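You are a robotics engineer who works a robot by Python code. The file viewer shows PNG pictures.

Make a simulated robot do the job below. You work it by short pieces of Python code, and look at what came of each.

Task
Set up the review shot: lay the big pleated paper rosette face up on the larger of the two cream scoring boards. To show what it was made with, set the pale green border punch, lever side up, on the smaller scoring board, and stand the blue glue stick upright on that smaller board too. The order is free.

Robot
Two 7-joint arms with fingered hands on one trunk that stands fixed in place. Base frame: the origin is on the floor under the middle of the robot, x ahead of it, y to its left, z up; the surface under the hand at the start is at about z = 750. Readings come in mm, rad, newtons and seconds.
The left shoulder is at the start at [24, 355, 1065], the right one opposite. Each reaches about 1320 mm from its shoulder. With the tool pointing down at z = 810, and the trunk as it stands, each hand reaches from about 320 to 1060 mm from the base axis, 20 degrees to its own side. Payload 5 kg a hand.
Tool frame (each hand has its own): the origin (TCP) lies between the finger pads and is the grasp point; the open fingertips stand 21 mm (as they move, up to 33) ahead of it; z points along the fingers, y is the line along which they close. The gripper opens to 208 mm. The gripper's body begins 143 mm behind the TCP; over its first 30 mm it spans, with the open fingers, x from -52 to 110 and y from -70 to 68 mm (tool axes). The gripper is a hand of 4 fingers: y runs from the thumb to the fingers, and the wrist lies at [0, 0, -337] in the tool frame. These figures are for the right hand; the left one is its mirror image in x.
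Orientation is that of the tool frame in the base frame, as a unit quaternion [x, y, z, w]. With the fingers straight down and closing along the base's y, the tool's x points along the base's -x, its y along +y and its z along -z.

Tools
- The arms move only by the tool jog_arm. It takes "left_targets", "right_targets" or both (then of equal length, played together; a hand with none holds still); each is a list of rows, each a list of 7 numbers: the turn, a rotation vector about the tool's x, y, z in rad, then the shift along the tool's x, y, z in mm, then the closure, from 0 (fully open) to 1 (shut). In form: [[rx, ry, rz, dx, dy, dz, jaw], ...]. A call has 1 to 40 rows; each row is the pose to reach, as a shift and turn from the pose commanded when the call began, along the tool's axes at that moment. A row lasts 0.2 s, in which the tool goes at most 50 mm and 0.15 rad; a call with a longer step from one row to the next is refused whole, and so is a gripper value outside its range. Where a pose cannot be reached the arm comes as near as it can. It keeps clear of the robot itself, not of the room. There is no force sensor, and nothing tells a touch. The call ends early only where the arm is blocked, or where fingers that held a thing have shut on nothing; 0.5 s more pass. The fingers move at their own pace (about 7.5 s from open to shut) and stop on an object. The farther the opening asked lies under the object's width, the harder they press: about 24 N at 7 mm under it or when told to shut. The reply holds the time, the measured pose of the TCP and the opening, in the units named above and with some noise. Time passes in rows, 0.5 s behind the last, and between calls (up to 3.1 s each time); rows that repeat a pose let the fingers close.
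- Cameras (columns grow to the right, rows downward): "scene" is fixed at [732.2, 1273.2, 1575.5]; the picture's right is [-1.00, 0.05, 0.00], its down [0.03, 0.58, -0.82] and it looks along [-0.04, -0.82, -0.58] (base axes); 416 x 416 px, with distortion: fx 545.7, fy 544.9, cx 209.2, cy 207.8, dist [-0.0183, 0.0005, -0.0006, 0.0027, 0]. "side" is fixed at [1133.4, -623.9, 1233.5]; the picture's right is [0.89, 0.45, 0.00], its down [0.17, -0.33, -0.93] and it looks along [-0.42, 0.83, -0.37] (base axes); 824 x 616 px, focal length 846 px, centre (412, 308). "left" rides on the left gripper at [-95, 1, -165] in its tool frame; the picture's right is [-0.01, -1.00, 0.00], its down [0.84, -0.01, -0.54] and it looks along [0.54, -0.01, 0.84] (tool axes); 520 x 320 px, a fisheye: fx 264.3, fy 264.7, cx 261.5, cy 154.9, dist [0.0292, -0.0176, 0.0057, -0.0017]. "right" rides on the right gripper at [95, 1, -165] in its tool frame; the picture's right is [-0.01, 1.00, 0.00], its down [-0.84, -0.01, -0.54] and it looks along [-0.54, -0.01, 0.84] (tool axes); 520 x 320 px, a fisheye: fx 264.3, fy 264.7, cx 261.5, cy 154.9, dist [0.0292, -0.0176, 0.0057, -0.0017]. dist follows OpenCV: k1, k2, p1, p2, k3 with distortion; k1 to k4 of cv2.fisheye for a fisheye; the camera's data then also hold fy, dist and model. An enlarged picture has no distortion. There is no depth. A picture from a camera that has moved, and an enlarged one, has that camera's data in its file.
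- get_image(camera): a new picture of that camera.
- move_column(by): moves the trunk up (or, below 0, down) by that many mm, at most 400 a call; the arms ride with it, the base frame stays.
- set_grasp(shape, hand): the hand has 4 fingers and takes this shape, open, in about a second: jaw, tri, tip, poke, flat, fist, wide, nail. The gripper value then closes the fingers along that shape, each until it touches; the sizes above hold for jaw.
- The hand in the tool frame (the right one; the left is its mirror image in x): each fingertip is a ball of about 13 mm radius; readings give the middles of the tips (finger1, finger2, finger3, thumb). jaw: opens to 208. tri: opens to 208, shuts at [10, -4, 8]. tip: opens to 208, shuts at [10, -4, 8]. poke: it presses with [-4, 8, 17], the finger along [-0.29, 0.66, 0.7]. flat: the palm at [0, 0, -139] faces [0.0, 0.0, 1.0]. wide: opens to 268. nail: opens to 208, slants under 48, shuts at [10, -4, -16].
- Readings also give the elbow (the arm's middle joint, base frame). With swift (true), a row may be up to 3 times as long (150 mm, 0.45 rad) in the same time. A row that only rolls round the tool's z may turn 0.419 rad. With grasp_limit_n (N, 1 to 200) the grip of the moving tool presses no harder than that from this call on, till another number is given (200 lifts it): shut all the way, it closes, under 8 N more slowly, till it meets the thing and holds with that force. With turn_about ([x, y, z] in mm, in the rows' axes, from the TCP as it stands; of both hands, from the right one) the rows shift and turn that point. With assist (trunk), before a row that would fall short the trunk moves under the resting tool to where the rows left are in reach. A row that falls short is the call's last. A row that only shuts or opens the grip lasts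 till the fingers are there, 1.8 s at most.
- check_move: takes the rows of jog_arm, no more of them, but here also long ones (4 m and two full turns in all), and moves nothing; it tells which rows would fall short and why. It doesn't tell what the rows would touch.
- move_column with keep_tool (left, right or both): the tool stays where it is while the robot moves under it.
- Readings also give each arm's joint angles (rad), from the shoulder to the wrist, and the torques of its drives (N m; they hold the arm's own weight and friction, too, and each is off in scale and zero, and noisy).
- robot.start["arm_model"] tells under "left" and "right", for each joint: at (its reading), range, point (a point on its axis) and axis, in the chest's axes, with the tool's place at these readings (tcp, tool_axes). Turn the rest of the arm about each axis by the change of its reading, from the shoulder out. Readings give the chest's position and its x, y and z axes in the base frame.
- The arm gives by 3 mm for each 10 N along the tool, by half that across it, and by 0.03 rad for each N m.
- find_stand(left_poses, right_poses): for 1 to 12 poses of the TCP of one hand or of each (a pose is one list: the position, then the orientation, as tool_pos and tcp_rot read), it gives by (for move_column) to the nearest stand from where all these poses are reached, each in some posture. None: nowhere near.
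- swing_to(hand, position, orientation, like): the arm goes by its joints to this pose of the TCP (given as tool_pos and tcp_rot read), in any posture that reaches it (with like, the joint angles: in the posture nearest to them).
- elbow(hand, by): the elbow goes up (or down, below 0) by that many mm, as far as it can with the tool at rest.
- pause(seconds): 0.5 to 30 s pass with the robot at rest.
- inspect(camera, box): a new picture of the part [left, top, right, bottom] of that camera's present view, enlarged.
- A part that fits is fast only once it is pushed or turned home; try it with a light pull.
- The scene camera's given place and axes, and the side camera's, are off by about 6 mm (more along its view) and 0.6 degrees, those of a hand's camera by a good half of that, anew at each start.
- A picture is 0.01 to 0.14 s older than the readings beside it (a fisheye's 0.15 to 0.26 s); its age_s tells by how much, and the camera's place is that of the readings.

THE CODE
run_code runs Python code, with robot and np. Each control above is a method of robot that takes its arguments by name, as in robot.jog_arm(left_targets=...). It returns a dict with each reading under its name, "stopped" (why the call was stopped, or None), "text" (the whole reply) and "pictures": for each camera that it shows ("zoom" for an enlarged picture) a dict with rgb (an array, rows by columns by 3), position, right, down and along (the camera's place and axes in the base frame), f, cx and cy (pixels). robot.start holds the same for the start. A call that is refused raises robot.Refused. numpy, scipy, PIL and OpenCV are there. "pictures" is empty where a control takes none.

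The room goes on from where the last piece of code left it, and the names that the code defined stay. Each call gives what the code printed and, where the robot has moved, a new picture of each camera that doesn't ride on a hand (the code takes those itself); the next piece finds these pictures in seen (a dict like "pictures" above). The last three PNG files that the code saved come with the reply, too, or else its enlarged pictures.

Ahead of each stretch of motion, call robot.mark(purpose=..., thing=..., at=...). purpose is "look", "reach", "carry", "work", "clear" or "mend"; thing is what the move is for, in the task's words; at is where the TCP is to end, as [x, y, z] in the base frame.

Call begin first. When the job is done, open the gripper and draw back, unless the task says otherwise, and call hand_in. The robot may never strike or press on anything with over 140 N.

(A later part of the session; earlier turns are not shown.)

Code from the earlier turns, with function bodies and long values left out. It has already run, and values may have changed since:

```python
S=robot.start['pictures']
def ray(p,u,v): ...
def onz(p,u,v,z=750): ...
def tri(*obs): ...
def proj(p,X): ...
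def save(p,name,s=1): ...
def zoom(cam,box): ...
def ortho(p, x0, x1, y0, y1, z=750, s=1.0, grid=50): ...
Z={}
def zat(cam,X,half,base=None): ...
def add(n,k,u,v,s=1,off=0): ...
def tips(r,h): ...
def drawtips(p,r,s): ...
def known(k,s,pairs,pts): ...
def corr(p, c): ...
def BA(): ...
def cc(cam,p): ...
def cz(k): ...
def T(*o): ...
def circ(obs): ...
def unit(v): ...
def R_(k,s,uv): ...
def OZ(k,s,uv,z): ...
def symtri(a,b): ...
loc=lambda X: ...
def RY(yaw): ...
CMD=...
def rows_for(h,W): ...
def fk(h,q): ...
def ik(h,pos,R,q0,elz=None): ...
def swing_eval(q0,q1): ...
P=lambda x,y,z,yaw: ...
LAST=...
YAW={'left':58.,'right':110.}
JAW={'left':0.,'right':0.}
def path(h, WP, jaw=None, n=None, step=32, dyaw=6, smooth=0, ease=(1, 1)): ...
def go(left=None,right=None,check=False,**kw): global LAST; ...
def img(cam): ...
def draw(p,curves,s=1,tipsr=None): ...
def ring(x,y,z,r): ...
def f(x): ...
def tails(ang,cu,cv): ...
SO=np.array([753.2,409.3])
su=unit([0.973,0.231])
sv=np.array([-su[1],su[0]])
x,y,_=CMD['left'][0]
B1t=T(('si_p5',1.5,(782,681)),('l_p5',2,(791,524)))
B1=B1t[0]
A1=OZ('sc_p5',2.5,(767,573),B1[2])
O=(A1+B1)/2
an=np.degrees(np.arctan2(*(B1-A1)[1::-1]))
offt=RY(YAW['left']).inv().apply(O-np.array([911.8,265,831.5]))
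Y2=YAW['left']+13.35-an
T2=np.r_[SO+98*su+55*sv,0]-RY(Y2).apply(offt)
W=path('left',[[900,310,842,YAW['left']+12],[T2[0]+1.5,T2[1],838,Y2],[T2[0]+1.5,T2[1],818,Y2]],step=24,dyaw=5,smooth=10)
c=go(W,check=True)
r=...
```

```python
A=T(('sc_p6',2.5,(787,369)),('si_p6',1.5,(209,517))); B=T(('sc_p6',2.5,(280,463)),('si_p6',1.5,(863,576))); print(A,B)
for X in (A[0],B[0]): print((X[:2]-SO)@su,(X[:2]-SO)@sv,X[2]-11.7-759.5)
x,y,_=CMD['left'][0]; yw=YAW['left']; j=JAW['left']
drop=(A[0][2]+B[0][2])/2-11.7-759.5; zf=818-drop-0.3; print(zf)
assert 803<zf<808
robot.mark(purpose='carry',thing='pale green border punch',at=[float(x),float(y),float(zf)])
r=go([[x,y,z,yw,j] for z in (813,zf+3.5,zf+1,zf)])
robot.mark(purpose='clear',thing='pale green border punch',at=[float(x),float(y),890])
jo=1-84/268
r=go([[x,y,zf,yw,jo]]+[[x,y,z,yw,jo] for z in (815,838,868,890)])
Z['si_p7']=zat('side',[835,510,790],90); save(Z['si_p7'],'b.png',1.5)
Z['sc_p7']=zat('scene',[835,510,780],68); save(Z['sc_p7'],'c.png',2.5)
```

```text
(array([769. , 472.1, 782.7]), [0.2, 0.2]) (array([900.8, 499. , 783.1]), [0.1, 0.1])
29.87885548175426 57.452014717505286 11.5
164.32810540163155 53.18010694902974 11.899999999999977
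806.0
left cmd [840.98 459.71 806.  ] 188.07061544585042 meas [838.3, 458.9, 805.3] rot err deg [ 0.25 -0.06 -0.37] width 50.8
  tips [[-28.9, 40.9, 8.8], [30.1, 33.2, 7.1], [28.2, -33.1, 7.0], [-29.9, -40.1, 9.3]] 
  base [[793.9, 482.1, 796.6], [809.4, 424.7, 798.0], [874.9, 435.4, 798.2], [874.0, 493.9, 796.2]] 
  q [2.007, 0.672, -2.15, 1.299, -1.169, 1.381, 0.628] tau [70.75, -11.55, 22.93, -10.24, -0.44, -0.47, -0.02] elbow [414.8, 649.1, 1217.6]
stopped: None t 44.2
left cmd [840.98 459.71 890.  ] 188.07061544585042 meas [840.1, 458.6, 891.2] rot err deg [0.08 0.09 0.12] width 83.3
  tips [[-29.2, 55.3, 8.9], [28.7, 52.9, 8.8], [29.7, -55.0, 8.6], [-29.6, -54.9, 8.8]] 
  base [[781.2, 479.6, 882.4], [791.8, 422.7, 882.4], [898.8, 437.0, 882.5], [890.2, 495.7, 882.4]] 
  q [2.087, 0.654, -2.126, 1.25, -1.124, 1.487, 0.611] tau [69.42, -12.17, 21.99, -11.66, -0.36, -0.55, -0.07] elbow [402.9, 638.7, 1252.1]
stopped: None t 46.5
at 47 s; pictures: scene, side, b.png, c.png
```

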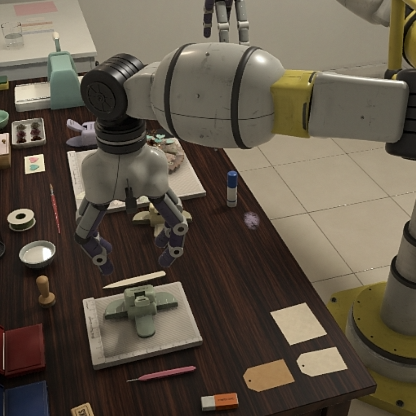

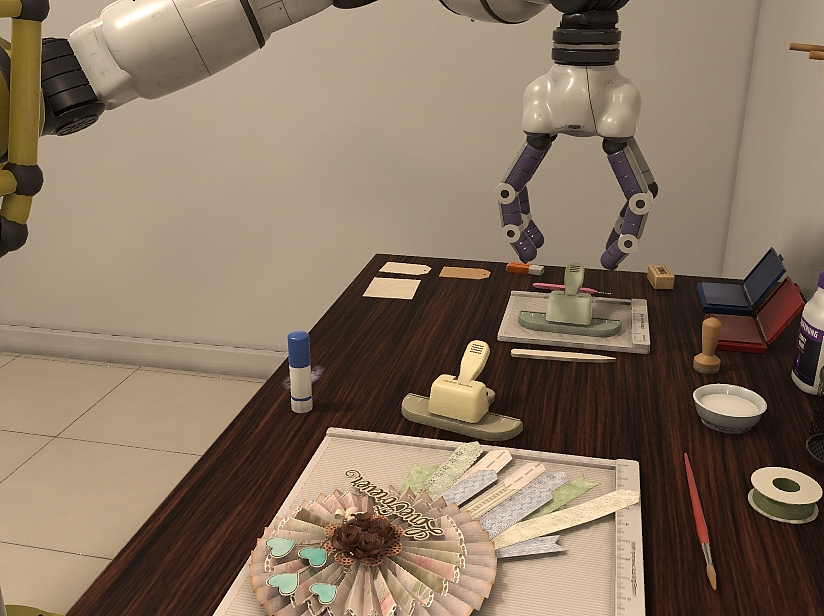

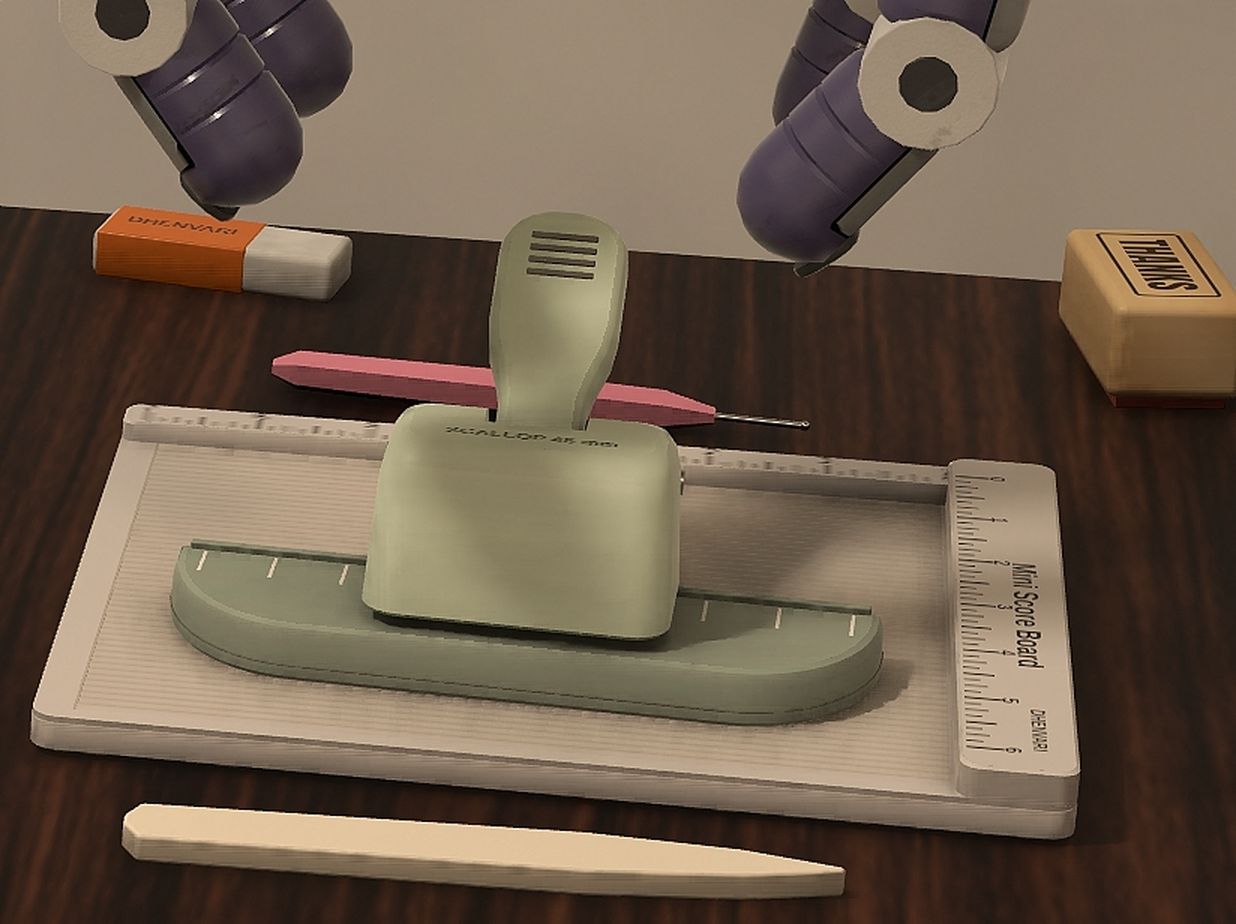

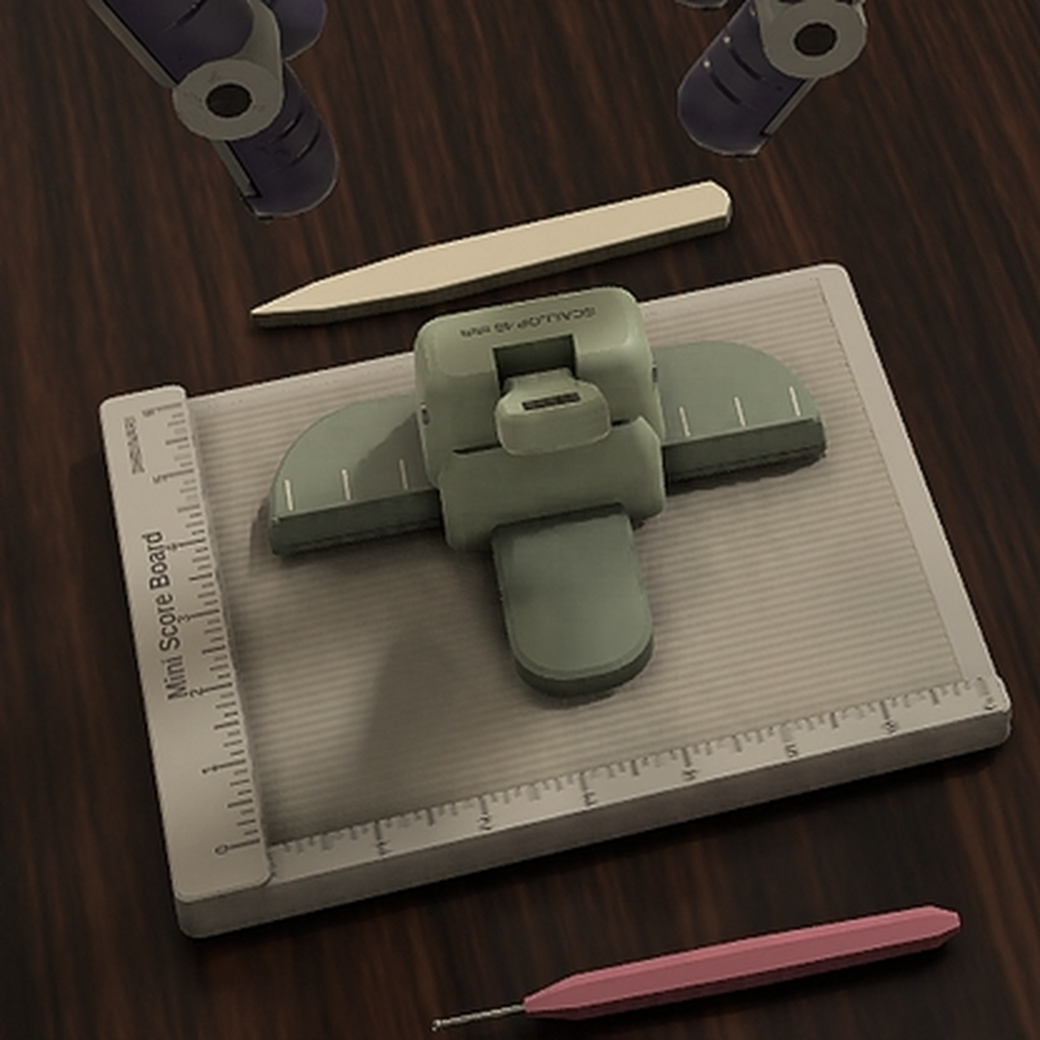

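```python
GS=np.array([618.2,119.8,0]); YG=108.
G=GS-RY(YG).apply([-10,-4,0])
W=path('left',[[760,330,915,160],[G[0]+8,G[1]+12,912,YG+3],[G[0]+1,G[1],888,YG]],jaw=1-52/208,n=27,smooth=15)
c=go(W,check=True); print(c)
if c.startswith('every'):
    robot.mark(purpose='reach',thing='blue glue stick',at=[float(G[0]),float(G[1]),830])
    r=robot.set_grasp(shape='tri',hand='left'); print(r['left_fingertips'],r['left_grip_width'])
    r=go(W)
    cur=[(ring(618.2,119.8,847,12.5),(255,0,0)),(ring(618.2,119.8,751.3,12.5),(255,0,0))]
    Z['l_g2']=zoom('left',[130,20,390,240]); save(draw(cz('l_g2'),cur,2,LAST),'a.png')
    Z['si_g2']=zat('side',[618,120,850],140); save(draw(cz('si_g2'),cur,1.5,LAST),'b.png')
    Z['sc_g2']=zat('scene',[618,120,850],55); save(draw(cz('sc_g2'),cur,2.5,LAST),'c.png')
```

```text
every row is in reach
left fingertips at the last pose, as now bent (base frame): [[618.0, 181.0, 879.0], [563.0, 162.0, 879.0], [597.0, 58.0, 880.0], [652.0, 76.0, 879.0]]
[[-29.0, 114.9, 9.2], [28.6, 114.6, 8.9], [29.8, -115.3, 8.8], [-29.9, -115.0, 9.1]] 195.4
left cmd [608.45 120.51 888.  ] 108.00000000000001 meas [606.6, 120.6, 886.6] rot err deg [ 0.26 -0.19  0.06] width 53.2
  tips [[-29.0, 39.2, 8.4], [29.3, 37.8, 8.2], [29.1, -38.6, 8.5], [-28.9, -38.3, 7.9]] 
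  base [[622.0, 166.9, 878.5], [567.1, 147.5, 878.4], [590.9, 74.9, 877.8], [646.0, 93.2, 878.7]] 
  q [2.101, 0.471, -1.873, 1.855, -1.147, 1.408, 0.021] tau [58.57, 0.84, 24.02, -10.99, -0.54, -0.63, -0.03] elbow [435.2, 556.7, 1288.1]
stopped: None t 53.4
at 53 s; pictures: scene, side, a.png, b.png, c.png
```

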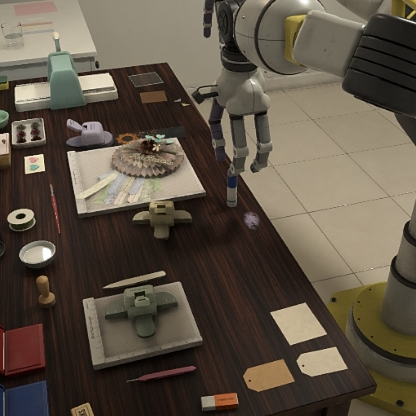

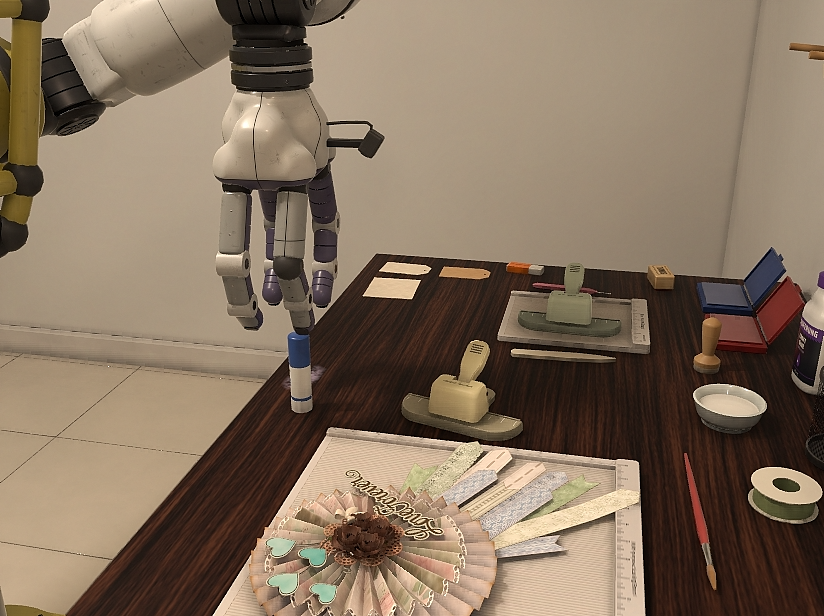

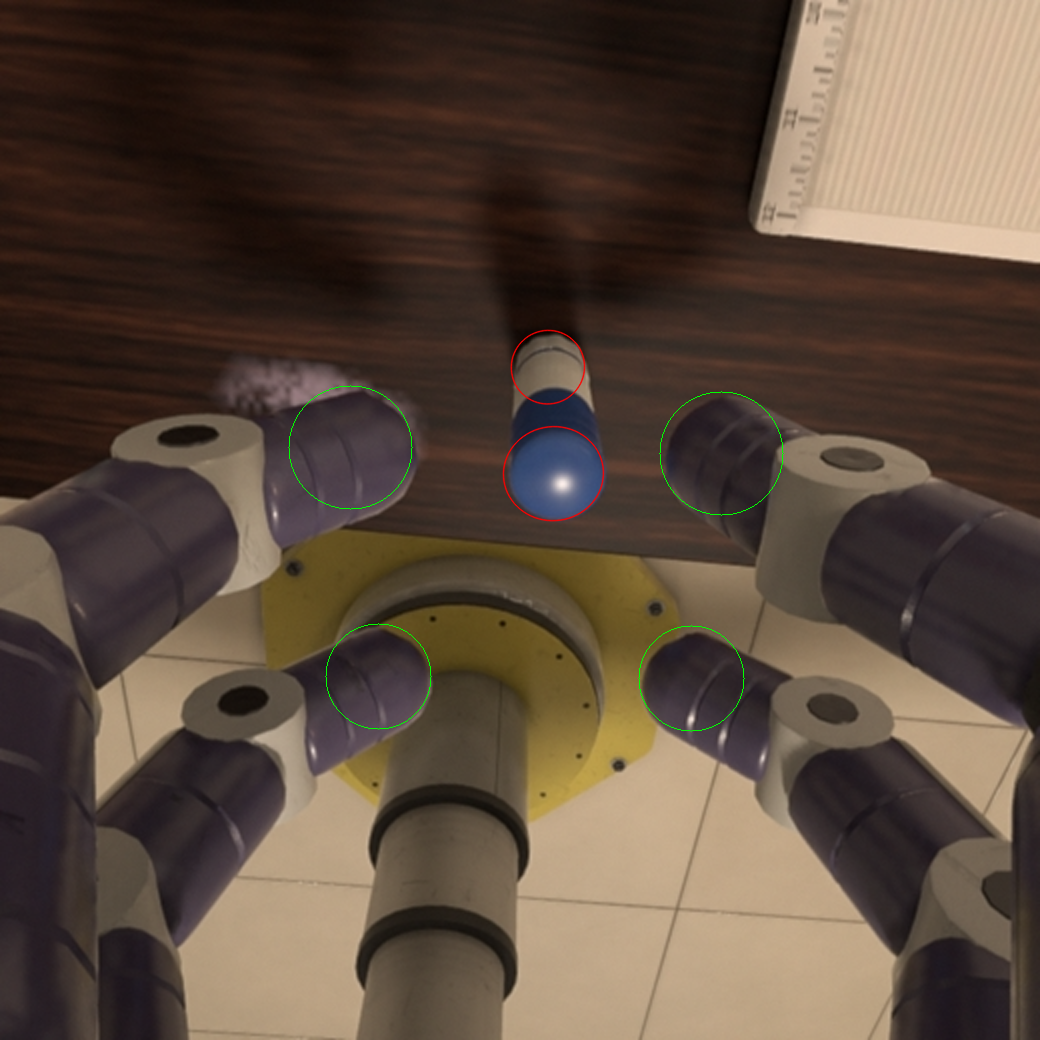

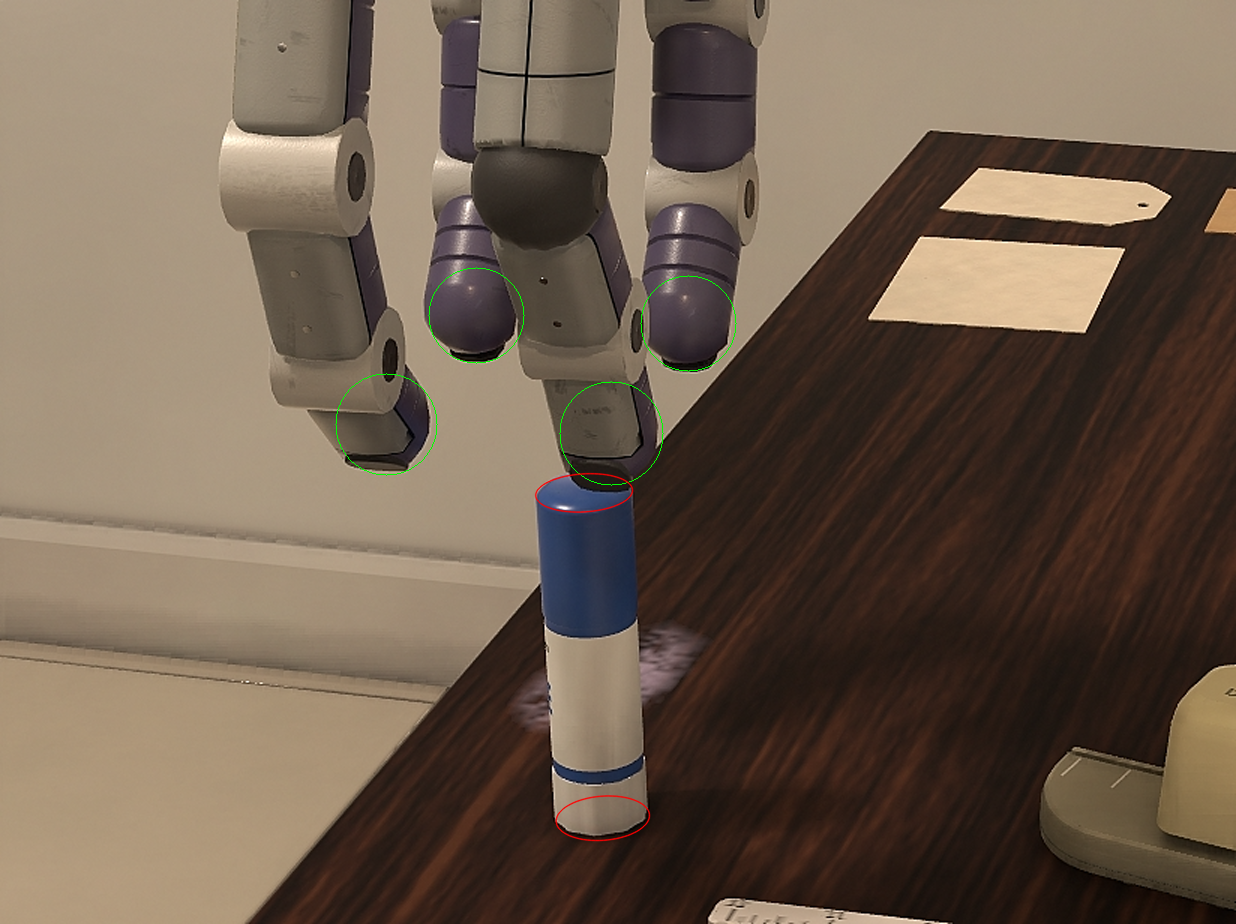

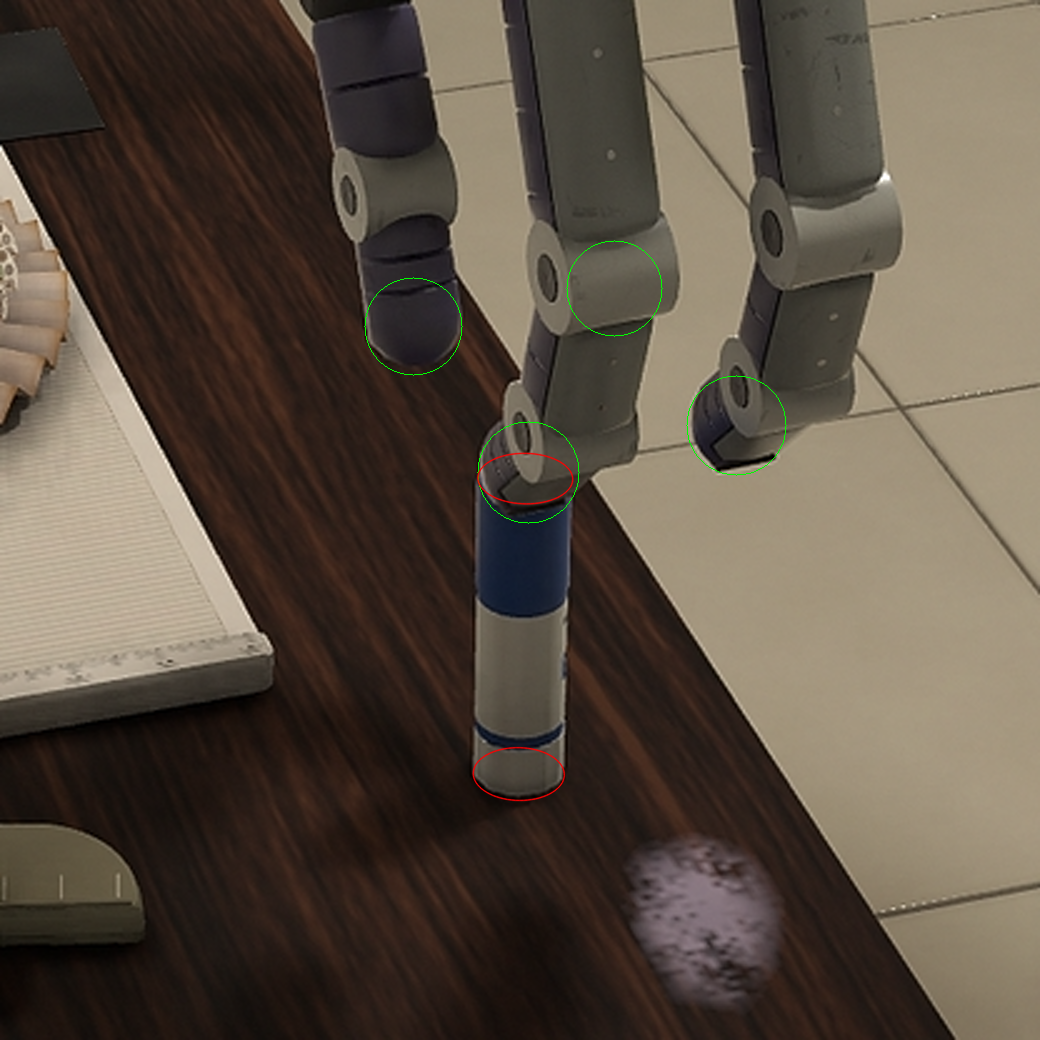

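```python
p0=CMD['left'][0]; gx,gy=p0[0]-15.3,p0[1]-10.2
robot.mark(purpose='reach',thing='blue glue stick',at=[float(gx),float(gy),829])
j=JAW['left']; j2=1-42/208
W=[[p0[0]-7,p0[1]-5,884,YG,j],[gx+1,gy+0.6,874,YG,j],[gx,gy,860,YG,j],[gx,gy,845,YG,j2],[gx,gy,834,YG,j2],[gx,gy,829,YG,j2]]
r=go(W)
t=tips(r,'left'); mid=(t[0]+t[3])/2; err=RY(YG).inv().apply(mid-np.array([618.2,119.8,820])); print(mid,err)
Z['l_g3']=zoom('left',[160,60,360,220]); save(draw(cz('l_g3'),[(ring(618.2,119.8,847,12.5),(255,0,0))],2,LAST),'a.png')
Z['si_g3']=zat('side',[618,120,820],100); save(draw(cz('si_g3'),[],1.5,LAST),'b.png')
Z['sc_g3']=zat('scene',[618,120,820],45); save(draw(cz('sc_g3'),[],2.5,LAST),'c.png')
```

```text
left cmd [593.15 110.31 829.  ] 108.0 meas [591.7, 109.0, 829.1] rot err deg [ 0.13 -0.1   0.06] width 41.7
  tips [[-29.4, 33.9, 7.8], [28.7, 33.7, 7.9], [28.4, -32.8, 7.9], [-29.2, -34.1, 8.1]] 
  base [[609.2, 150.4, 821.4], [554.0, 132.2, 821.2], [574.9, 69.0, 821.1], [630.0, 85.6, 821.0]] 
  q [2.054, 0.454, -1.913, 1.909, -1.21, 1.33, 0.082] tau [59.27, 0.34, 24.5, -9.34, -0.29, -0.74, -0.12] elbow [450.0, 545.6, 1267.6]
stopped: None t 55.0
[619.6  118.01 821.22] [-0.78 -2.14 -1.22]
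at 55 s; pictures: scene, side, a.png, b.png, c.png
```

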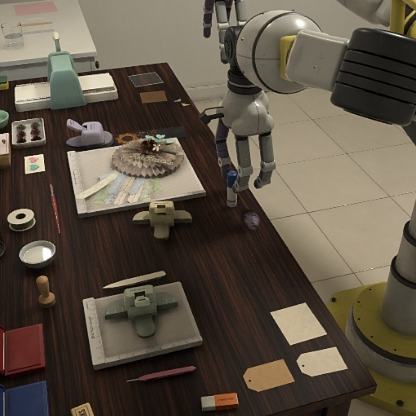

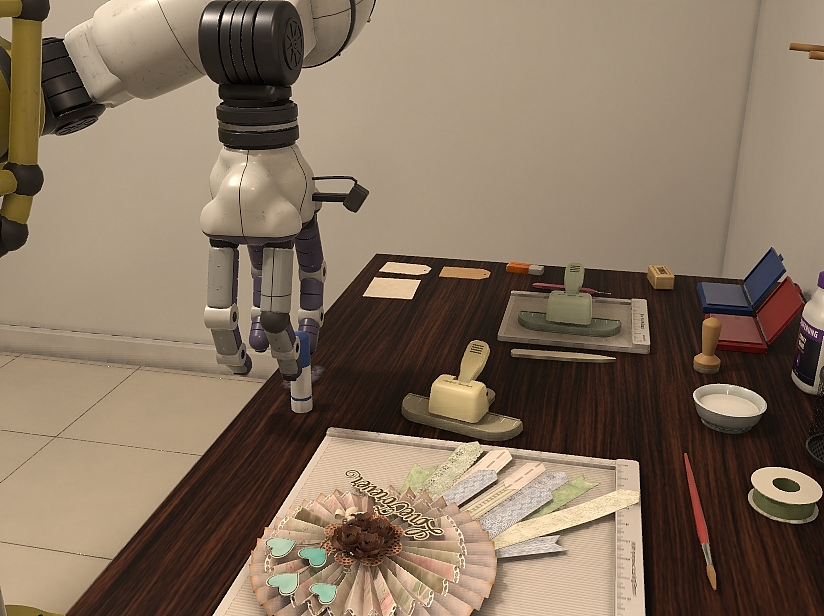

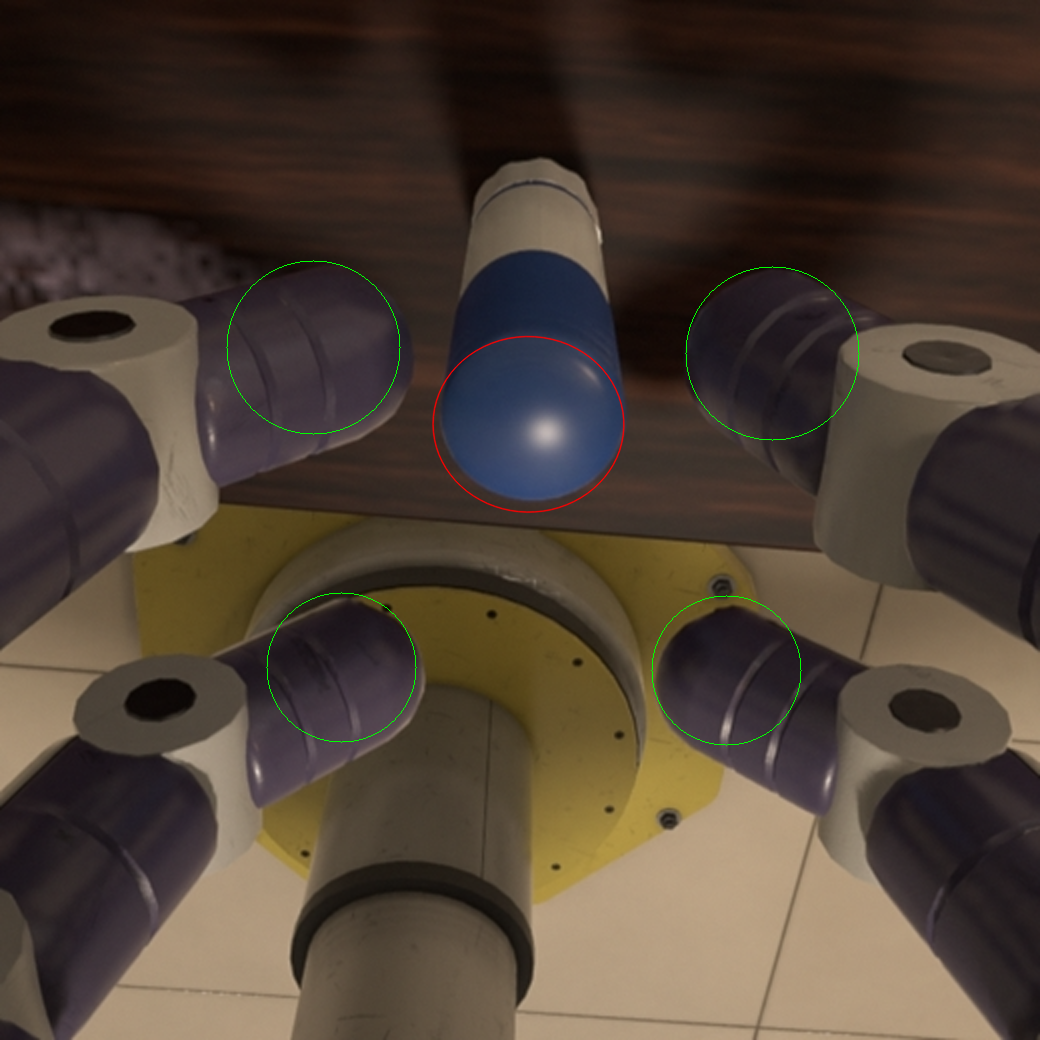

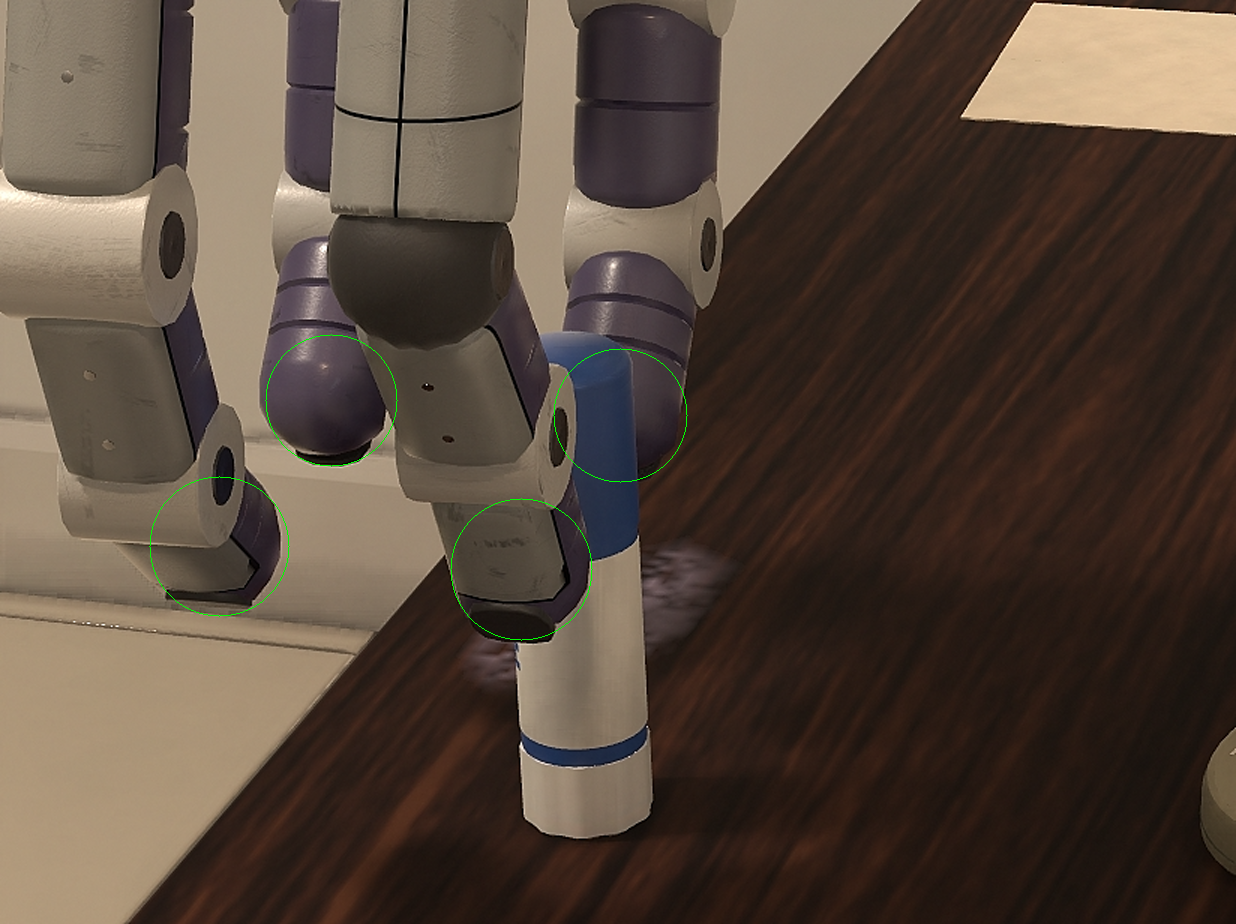

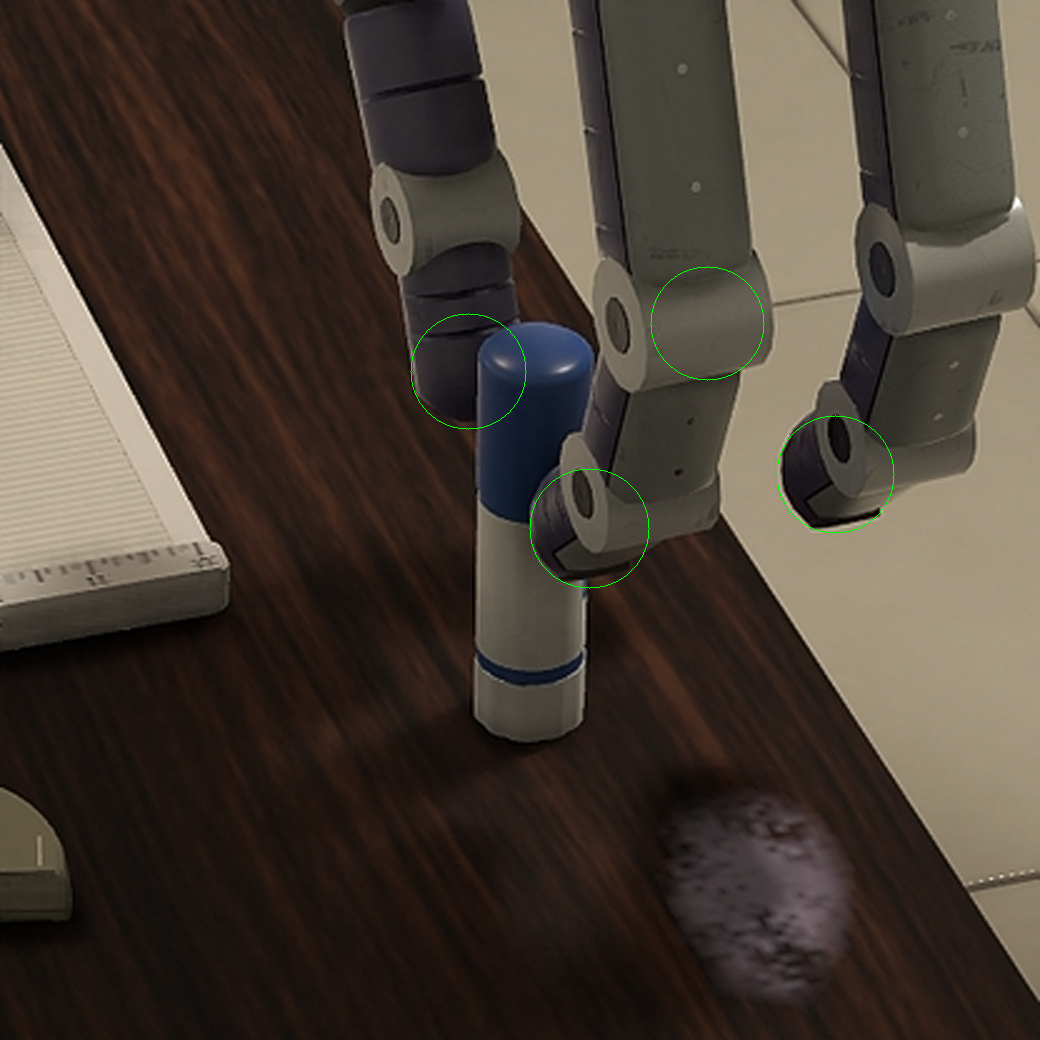

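```python
p=CMD['left'][0]+RY(YG).apply([0.2,2.2,0])
W=[[p[0],p[1],829,YG,1-36/208],[p[0],p[1],829,YG,1-16/208]]
r=go(W,grasp_limit_n=5)
Z['l_g4']=zoom('left',[160,60,360,220]); save(Z['l_g4'],'a.png',2)
Z['si_g4']=zat('side',[618,120,820],100); save(draw(cz('si_g4'),cur,1.5),'b.png')
Z['sc_g4']=zat('scene',[618,120,820],45); save(draw(cz('sc_g4'),cur,2.5),'c.png')
```

```text
left cmd [592.28 112.34 829.  ] 108.0 meas [591.7, 111.4, 829.7] rot err deg [ 0.15 -0.21  0.06] width 22.5
  tips [[-29.5, 23.2, 8.4], [28.5, 17.2, 5.9], [28.9, -18.5, 5.7], [-28.7, -22.6, 8.0]] 
  base [[612.6, 142.6, 821.5], [559.3, 118.9, 823.7], [570.0, 84.9, 823.9], [626.0, 98.8, 821.8]] 
  q [2.054, 0.461, -1.913, 1.916, -1.211, 1.328, 0.084] tau [58.36, -0.99, 24.68, -9.56, -0.43, -0.53, -0.05] elbow [449.9, 550.4, 1266.3]
stopped: None t 56.2
at 56 s; pictures: scene, side, a.png, b.png, c.png
```

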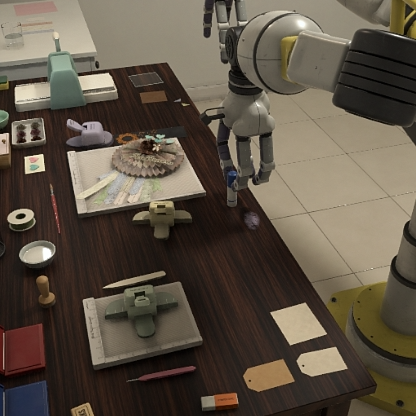

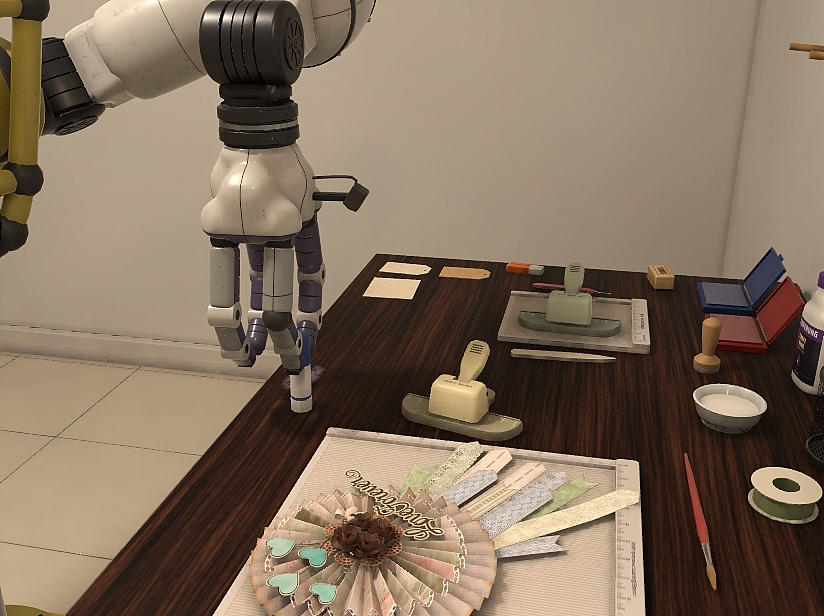

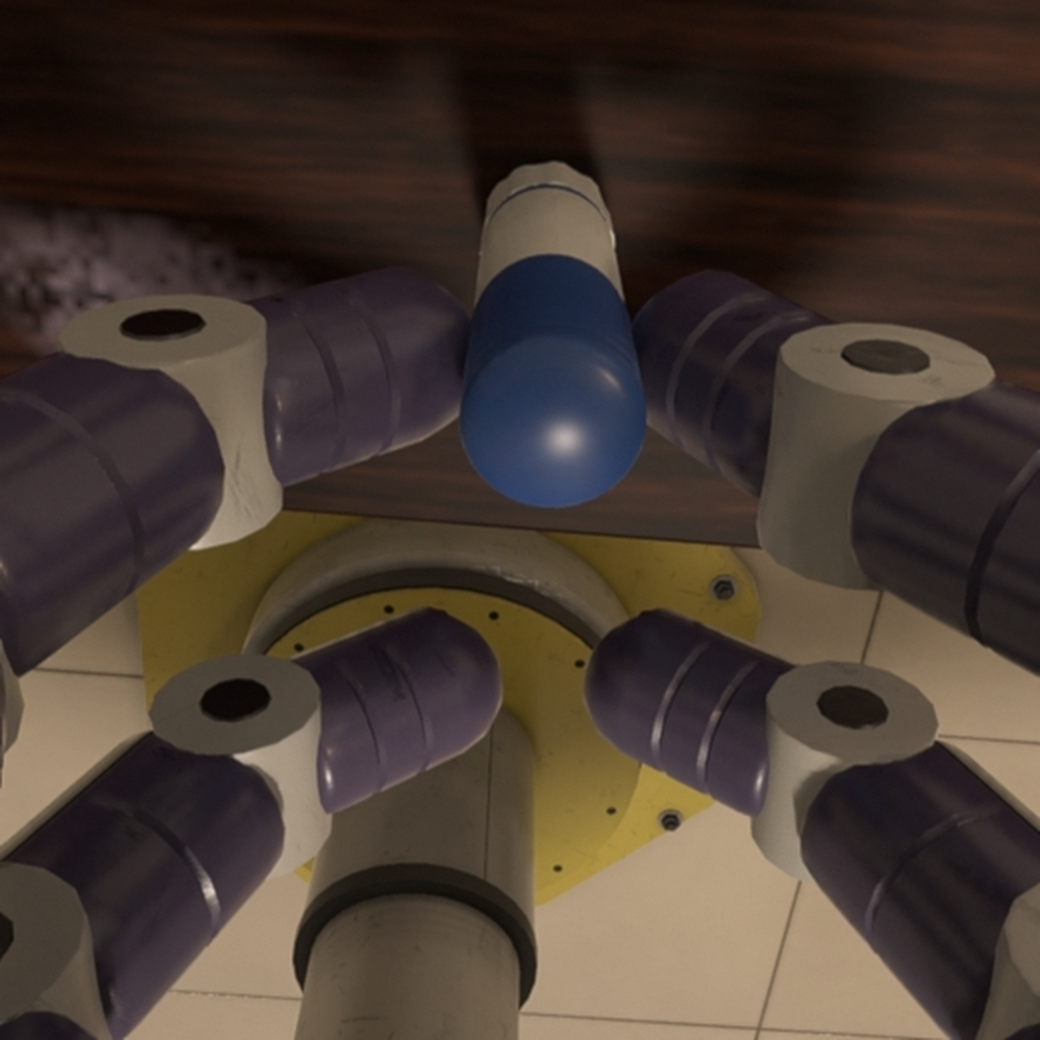

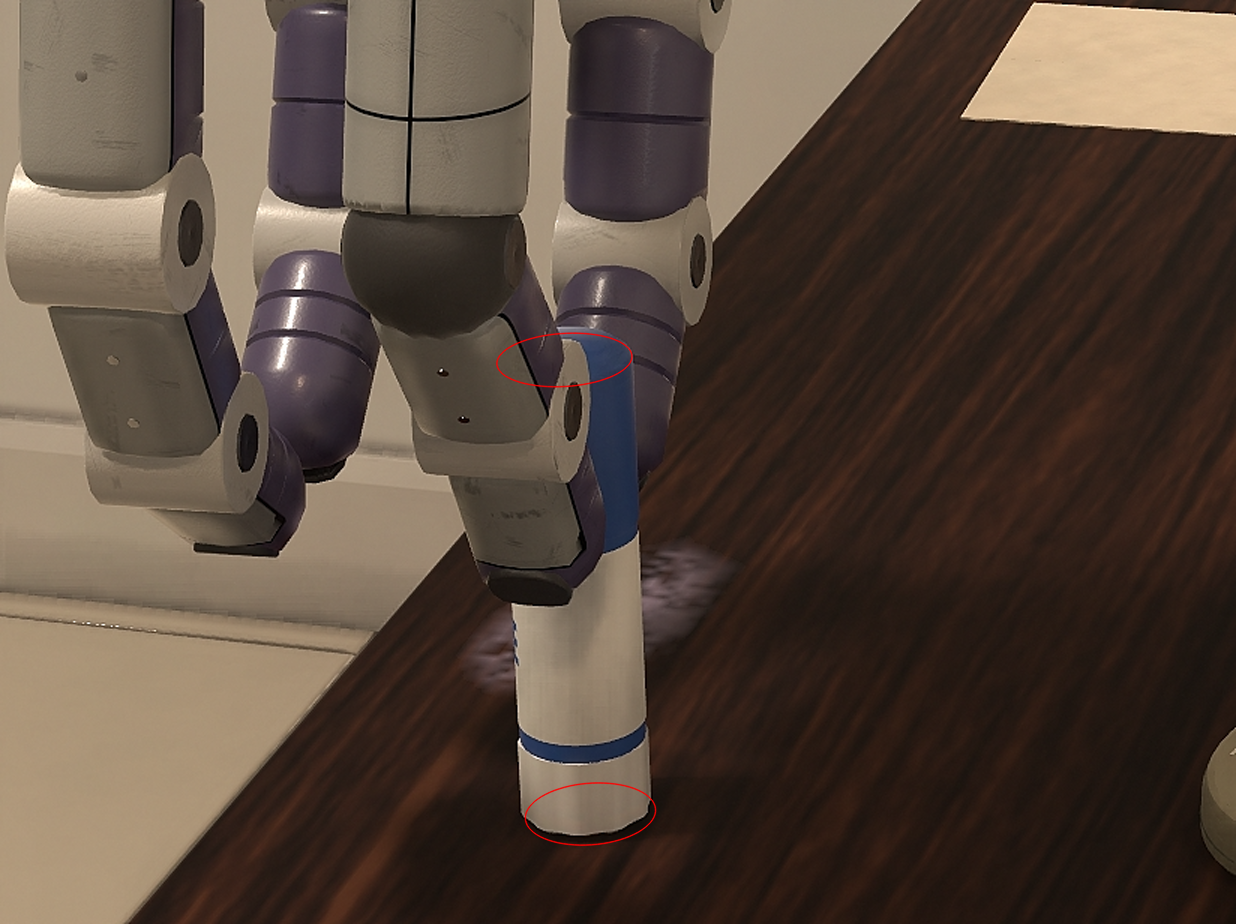

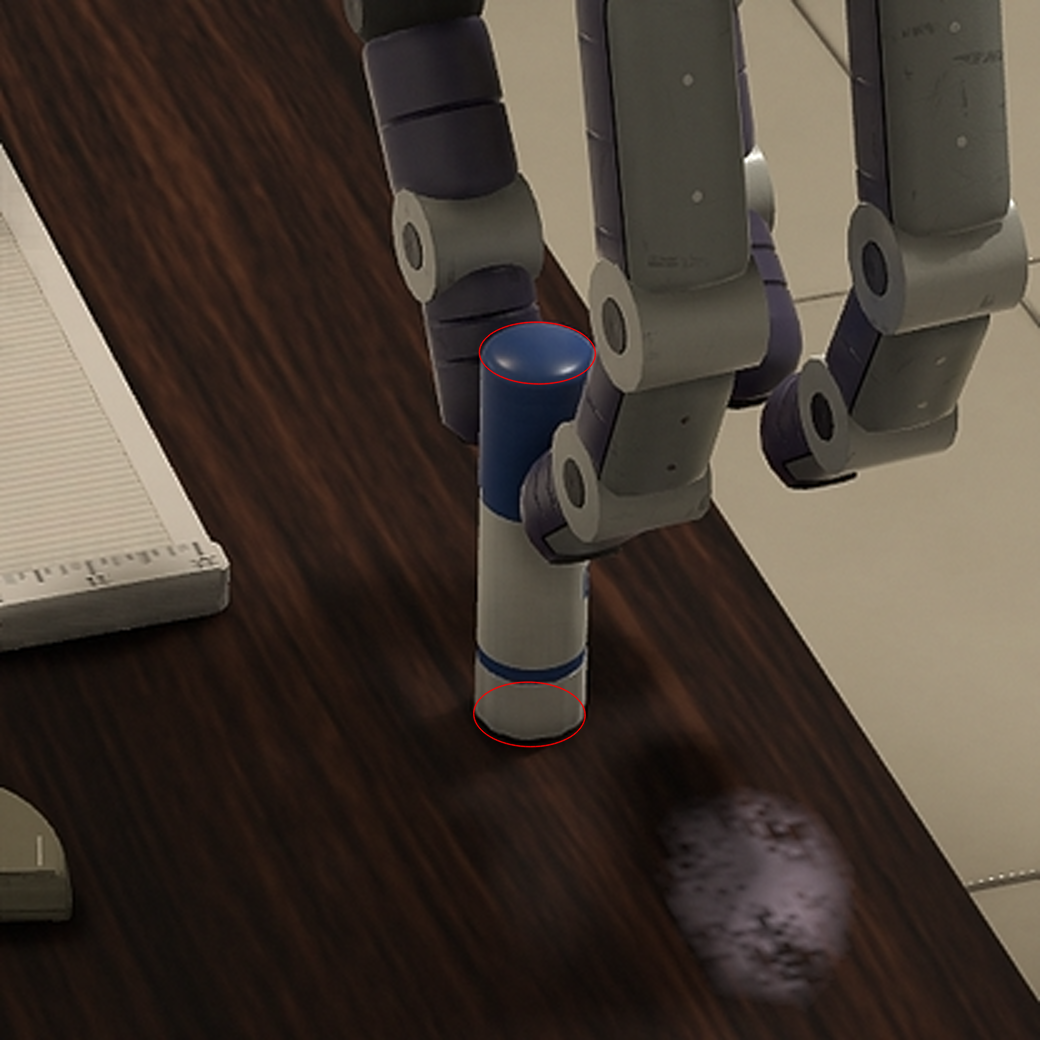

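```python
GT=np.r_[SO+40*su+114*sv,0]; Y3=105.
T3=GT-RY(Y3).apply([-28.5,0,0])+[1,0.8,0]; print(GT,T3)
p=CMD['left'][0]
W=path('left',[[p[0],p[1],875,YG],[p[0]+30,p[1]+80,892,YG],[T3[0],T3[1],890,Y3],[T3[0],T3[1],850,Y3]],step=28,smooth=14)
c=go(W,check=True); print(len(W),c)
if c.startswith('every'):
    robot.mark(purpose='carry',thing='blue glue stick',at=[float(T3[0]),float(T3[1]),837])
    r=go(W)
    Z['l_g5']=zoom('left',[160,60,360,220]); save(Z['l_g5'],'a.png',2)
    Z['si_g5']=zat('side',[GT[0],GT[1],815],70); save(Z['si_g5'],'b.png',1.5)
    Z['sc_g5']=zat('scene',[GT[0],GT[1],815],55); save(Z['sc_g5'],'c.png',2.5)
```

```text
[765.79 529.46   0.  ] [739.26 522.88   0.  ]
21 every row is in reach
left fingertips at the last pose, as now bent (base frame): [[760.0, 551.0, 842.0], [706.0, 532.0, 844.0], [715.0, 496.0, 844.0], [772.0, 507.0, 842.0]]
left cmd [739.26 522.88 850.  ] 104.99999999999999 meas [738.0, 521.7, 850.6] rot err deg [ 0.11  0.01 -0.18] width 22.2
  tips [[-29.5, 23.2, 8.4], [29.0, 17.3, 5.6], [28.9, -18.5, 5.7], [-28.7, -22.6, 8.0]] 
  base [[760.6, 551.7, 842.3], [705.5, 531.0, 845.0], [714.8, 496.4, 844.9], [771.5, 507.2, 842.6]] 
  q [2.044, 0.939, -1.99, 1.578, -1.311, 1.532, -0.733] tau [59.26, -14.92, 26.59, -6.63, -0.34, -0.75, 0.02] elbow [324.1, 744.5, 1195.9]
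stopped: None t 60.9
at 61 s; pictures: scene, side, a.png, b.png, c.png
```

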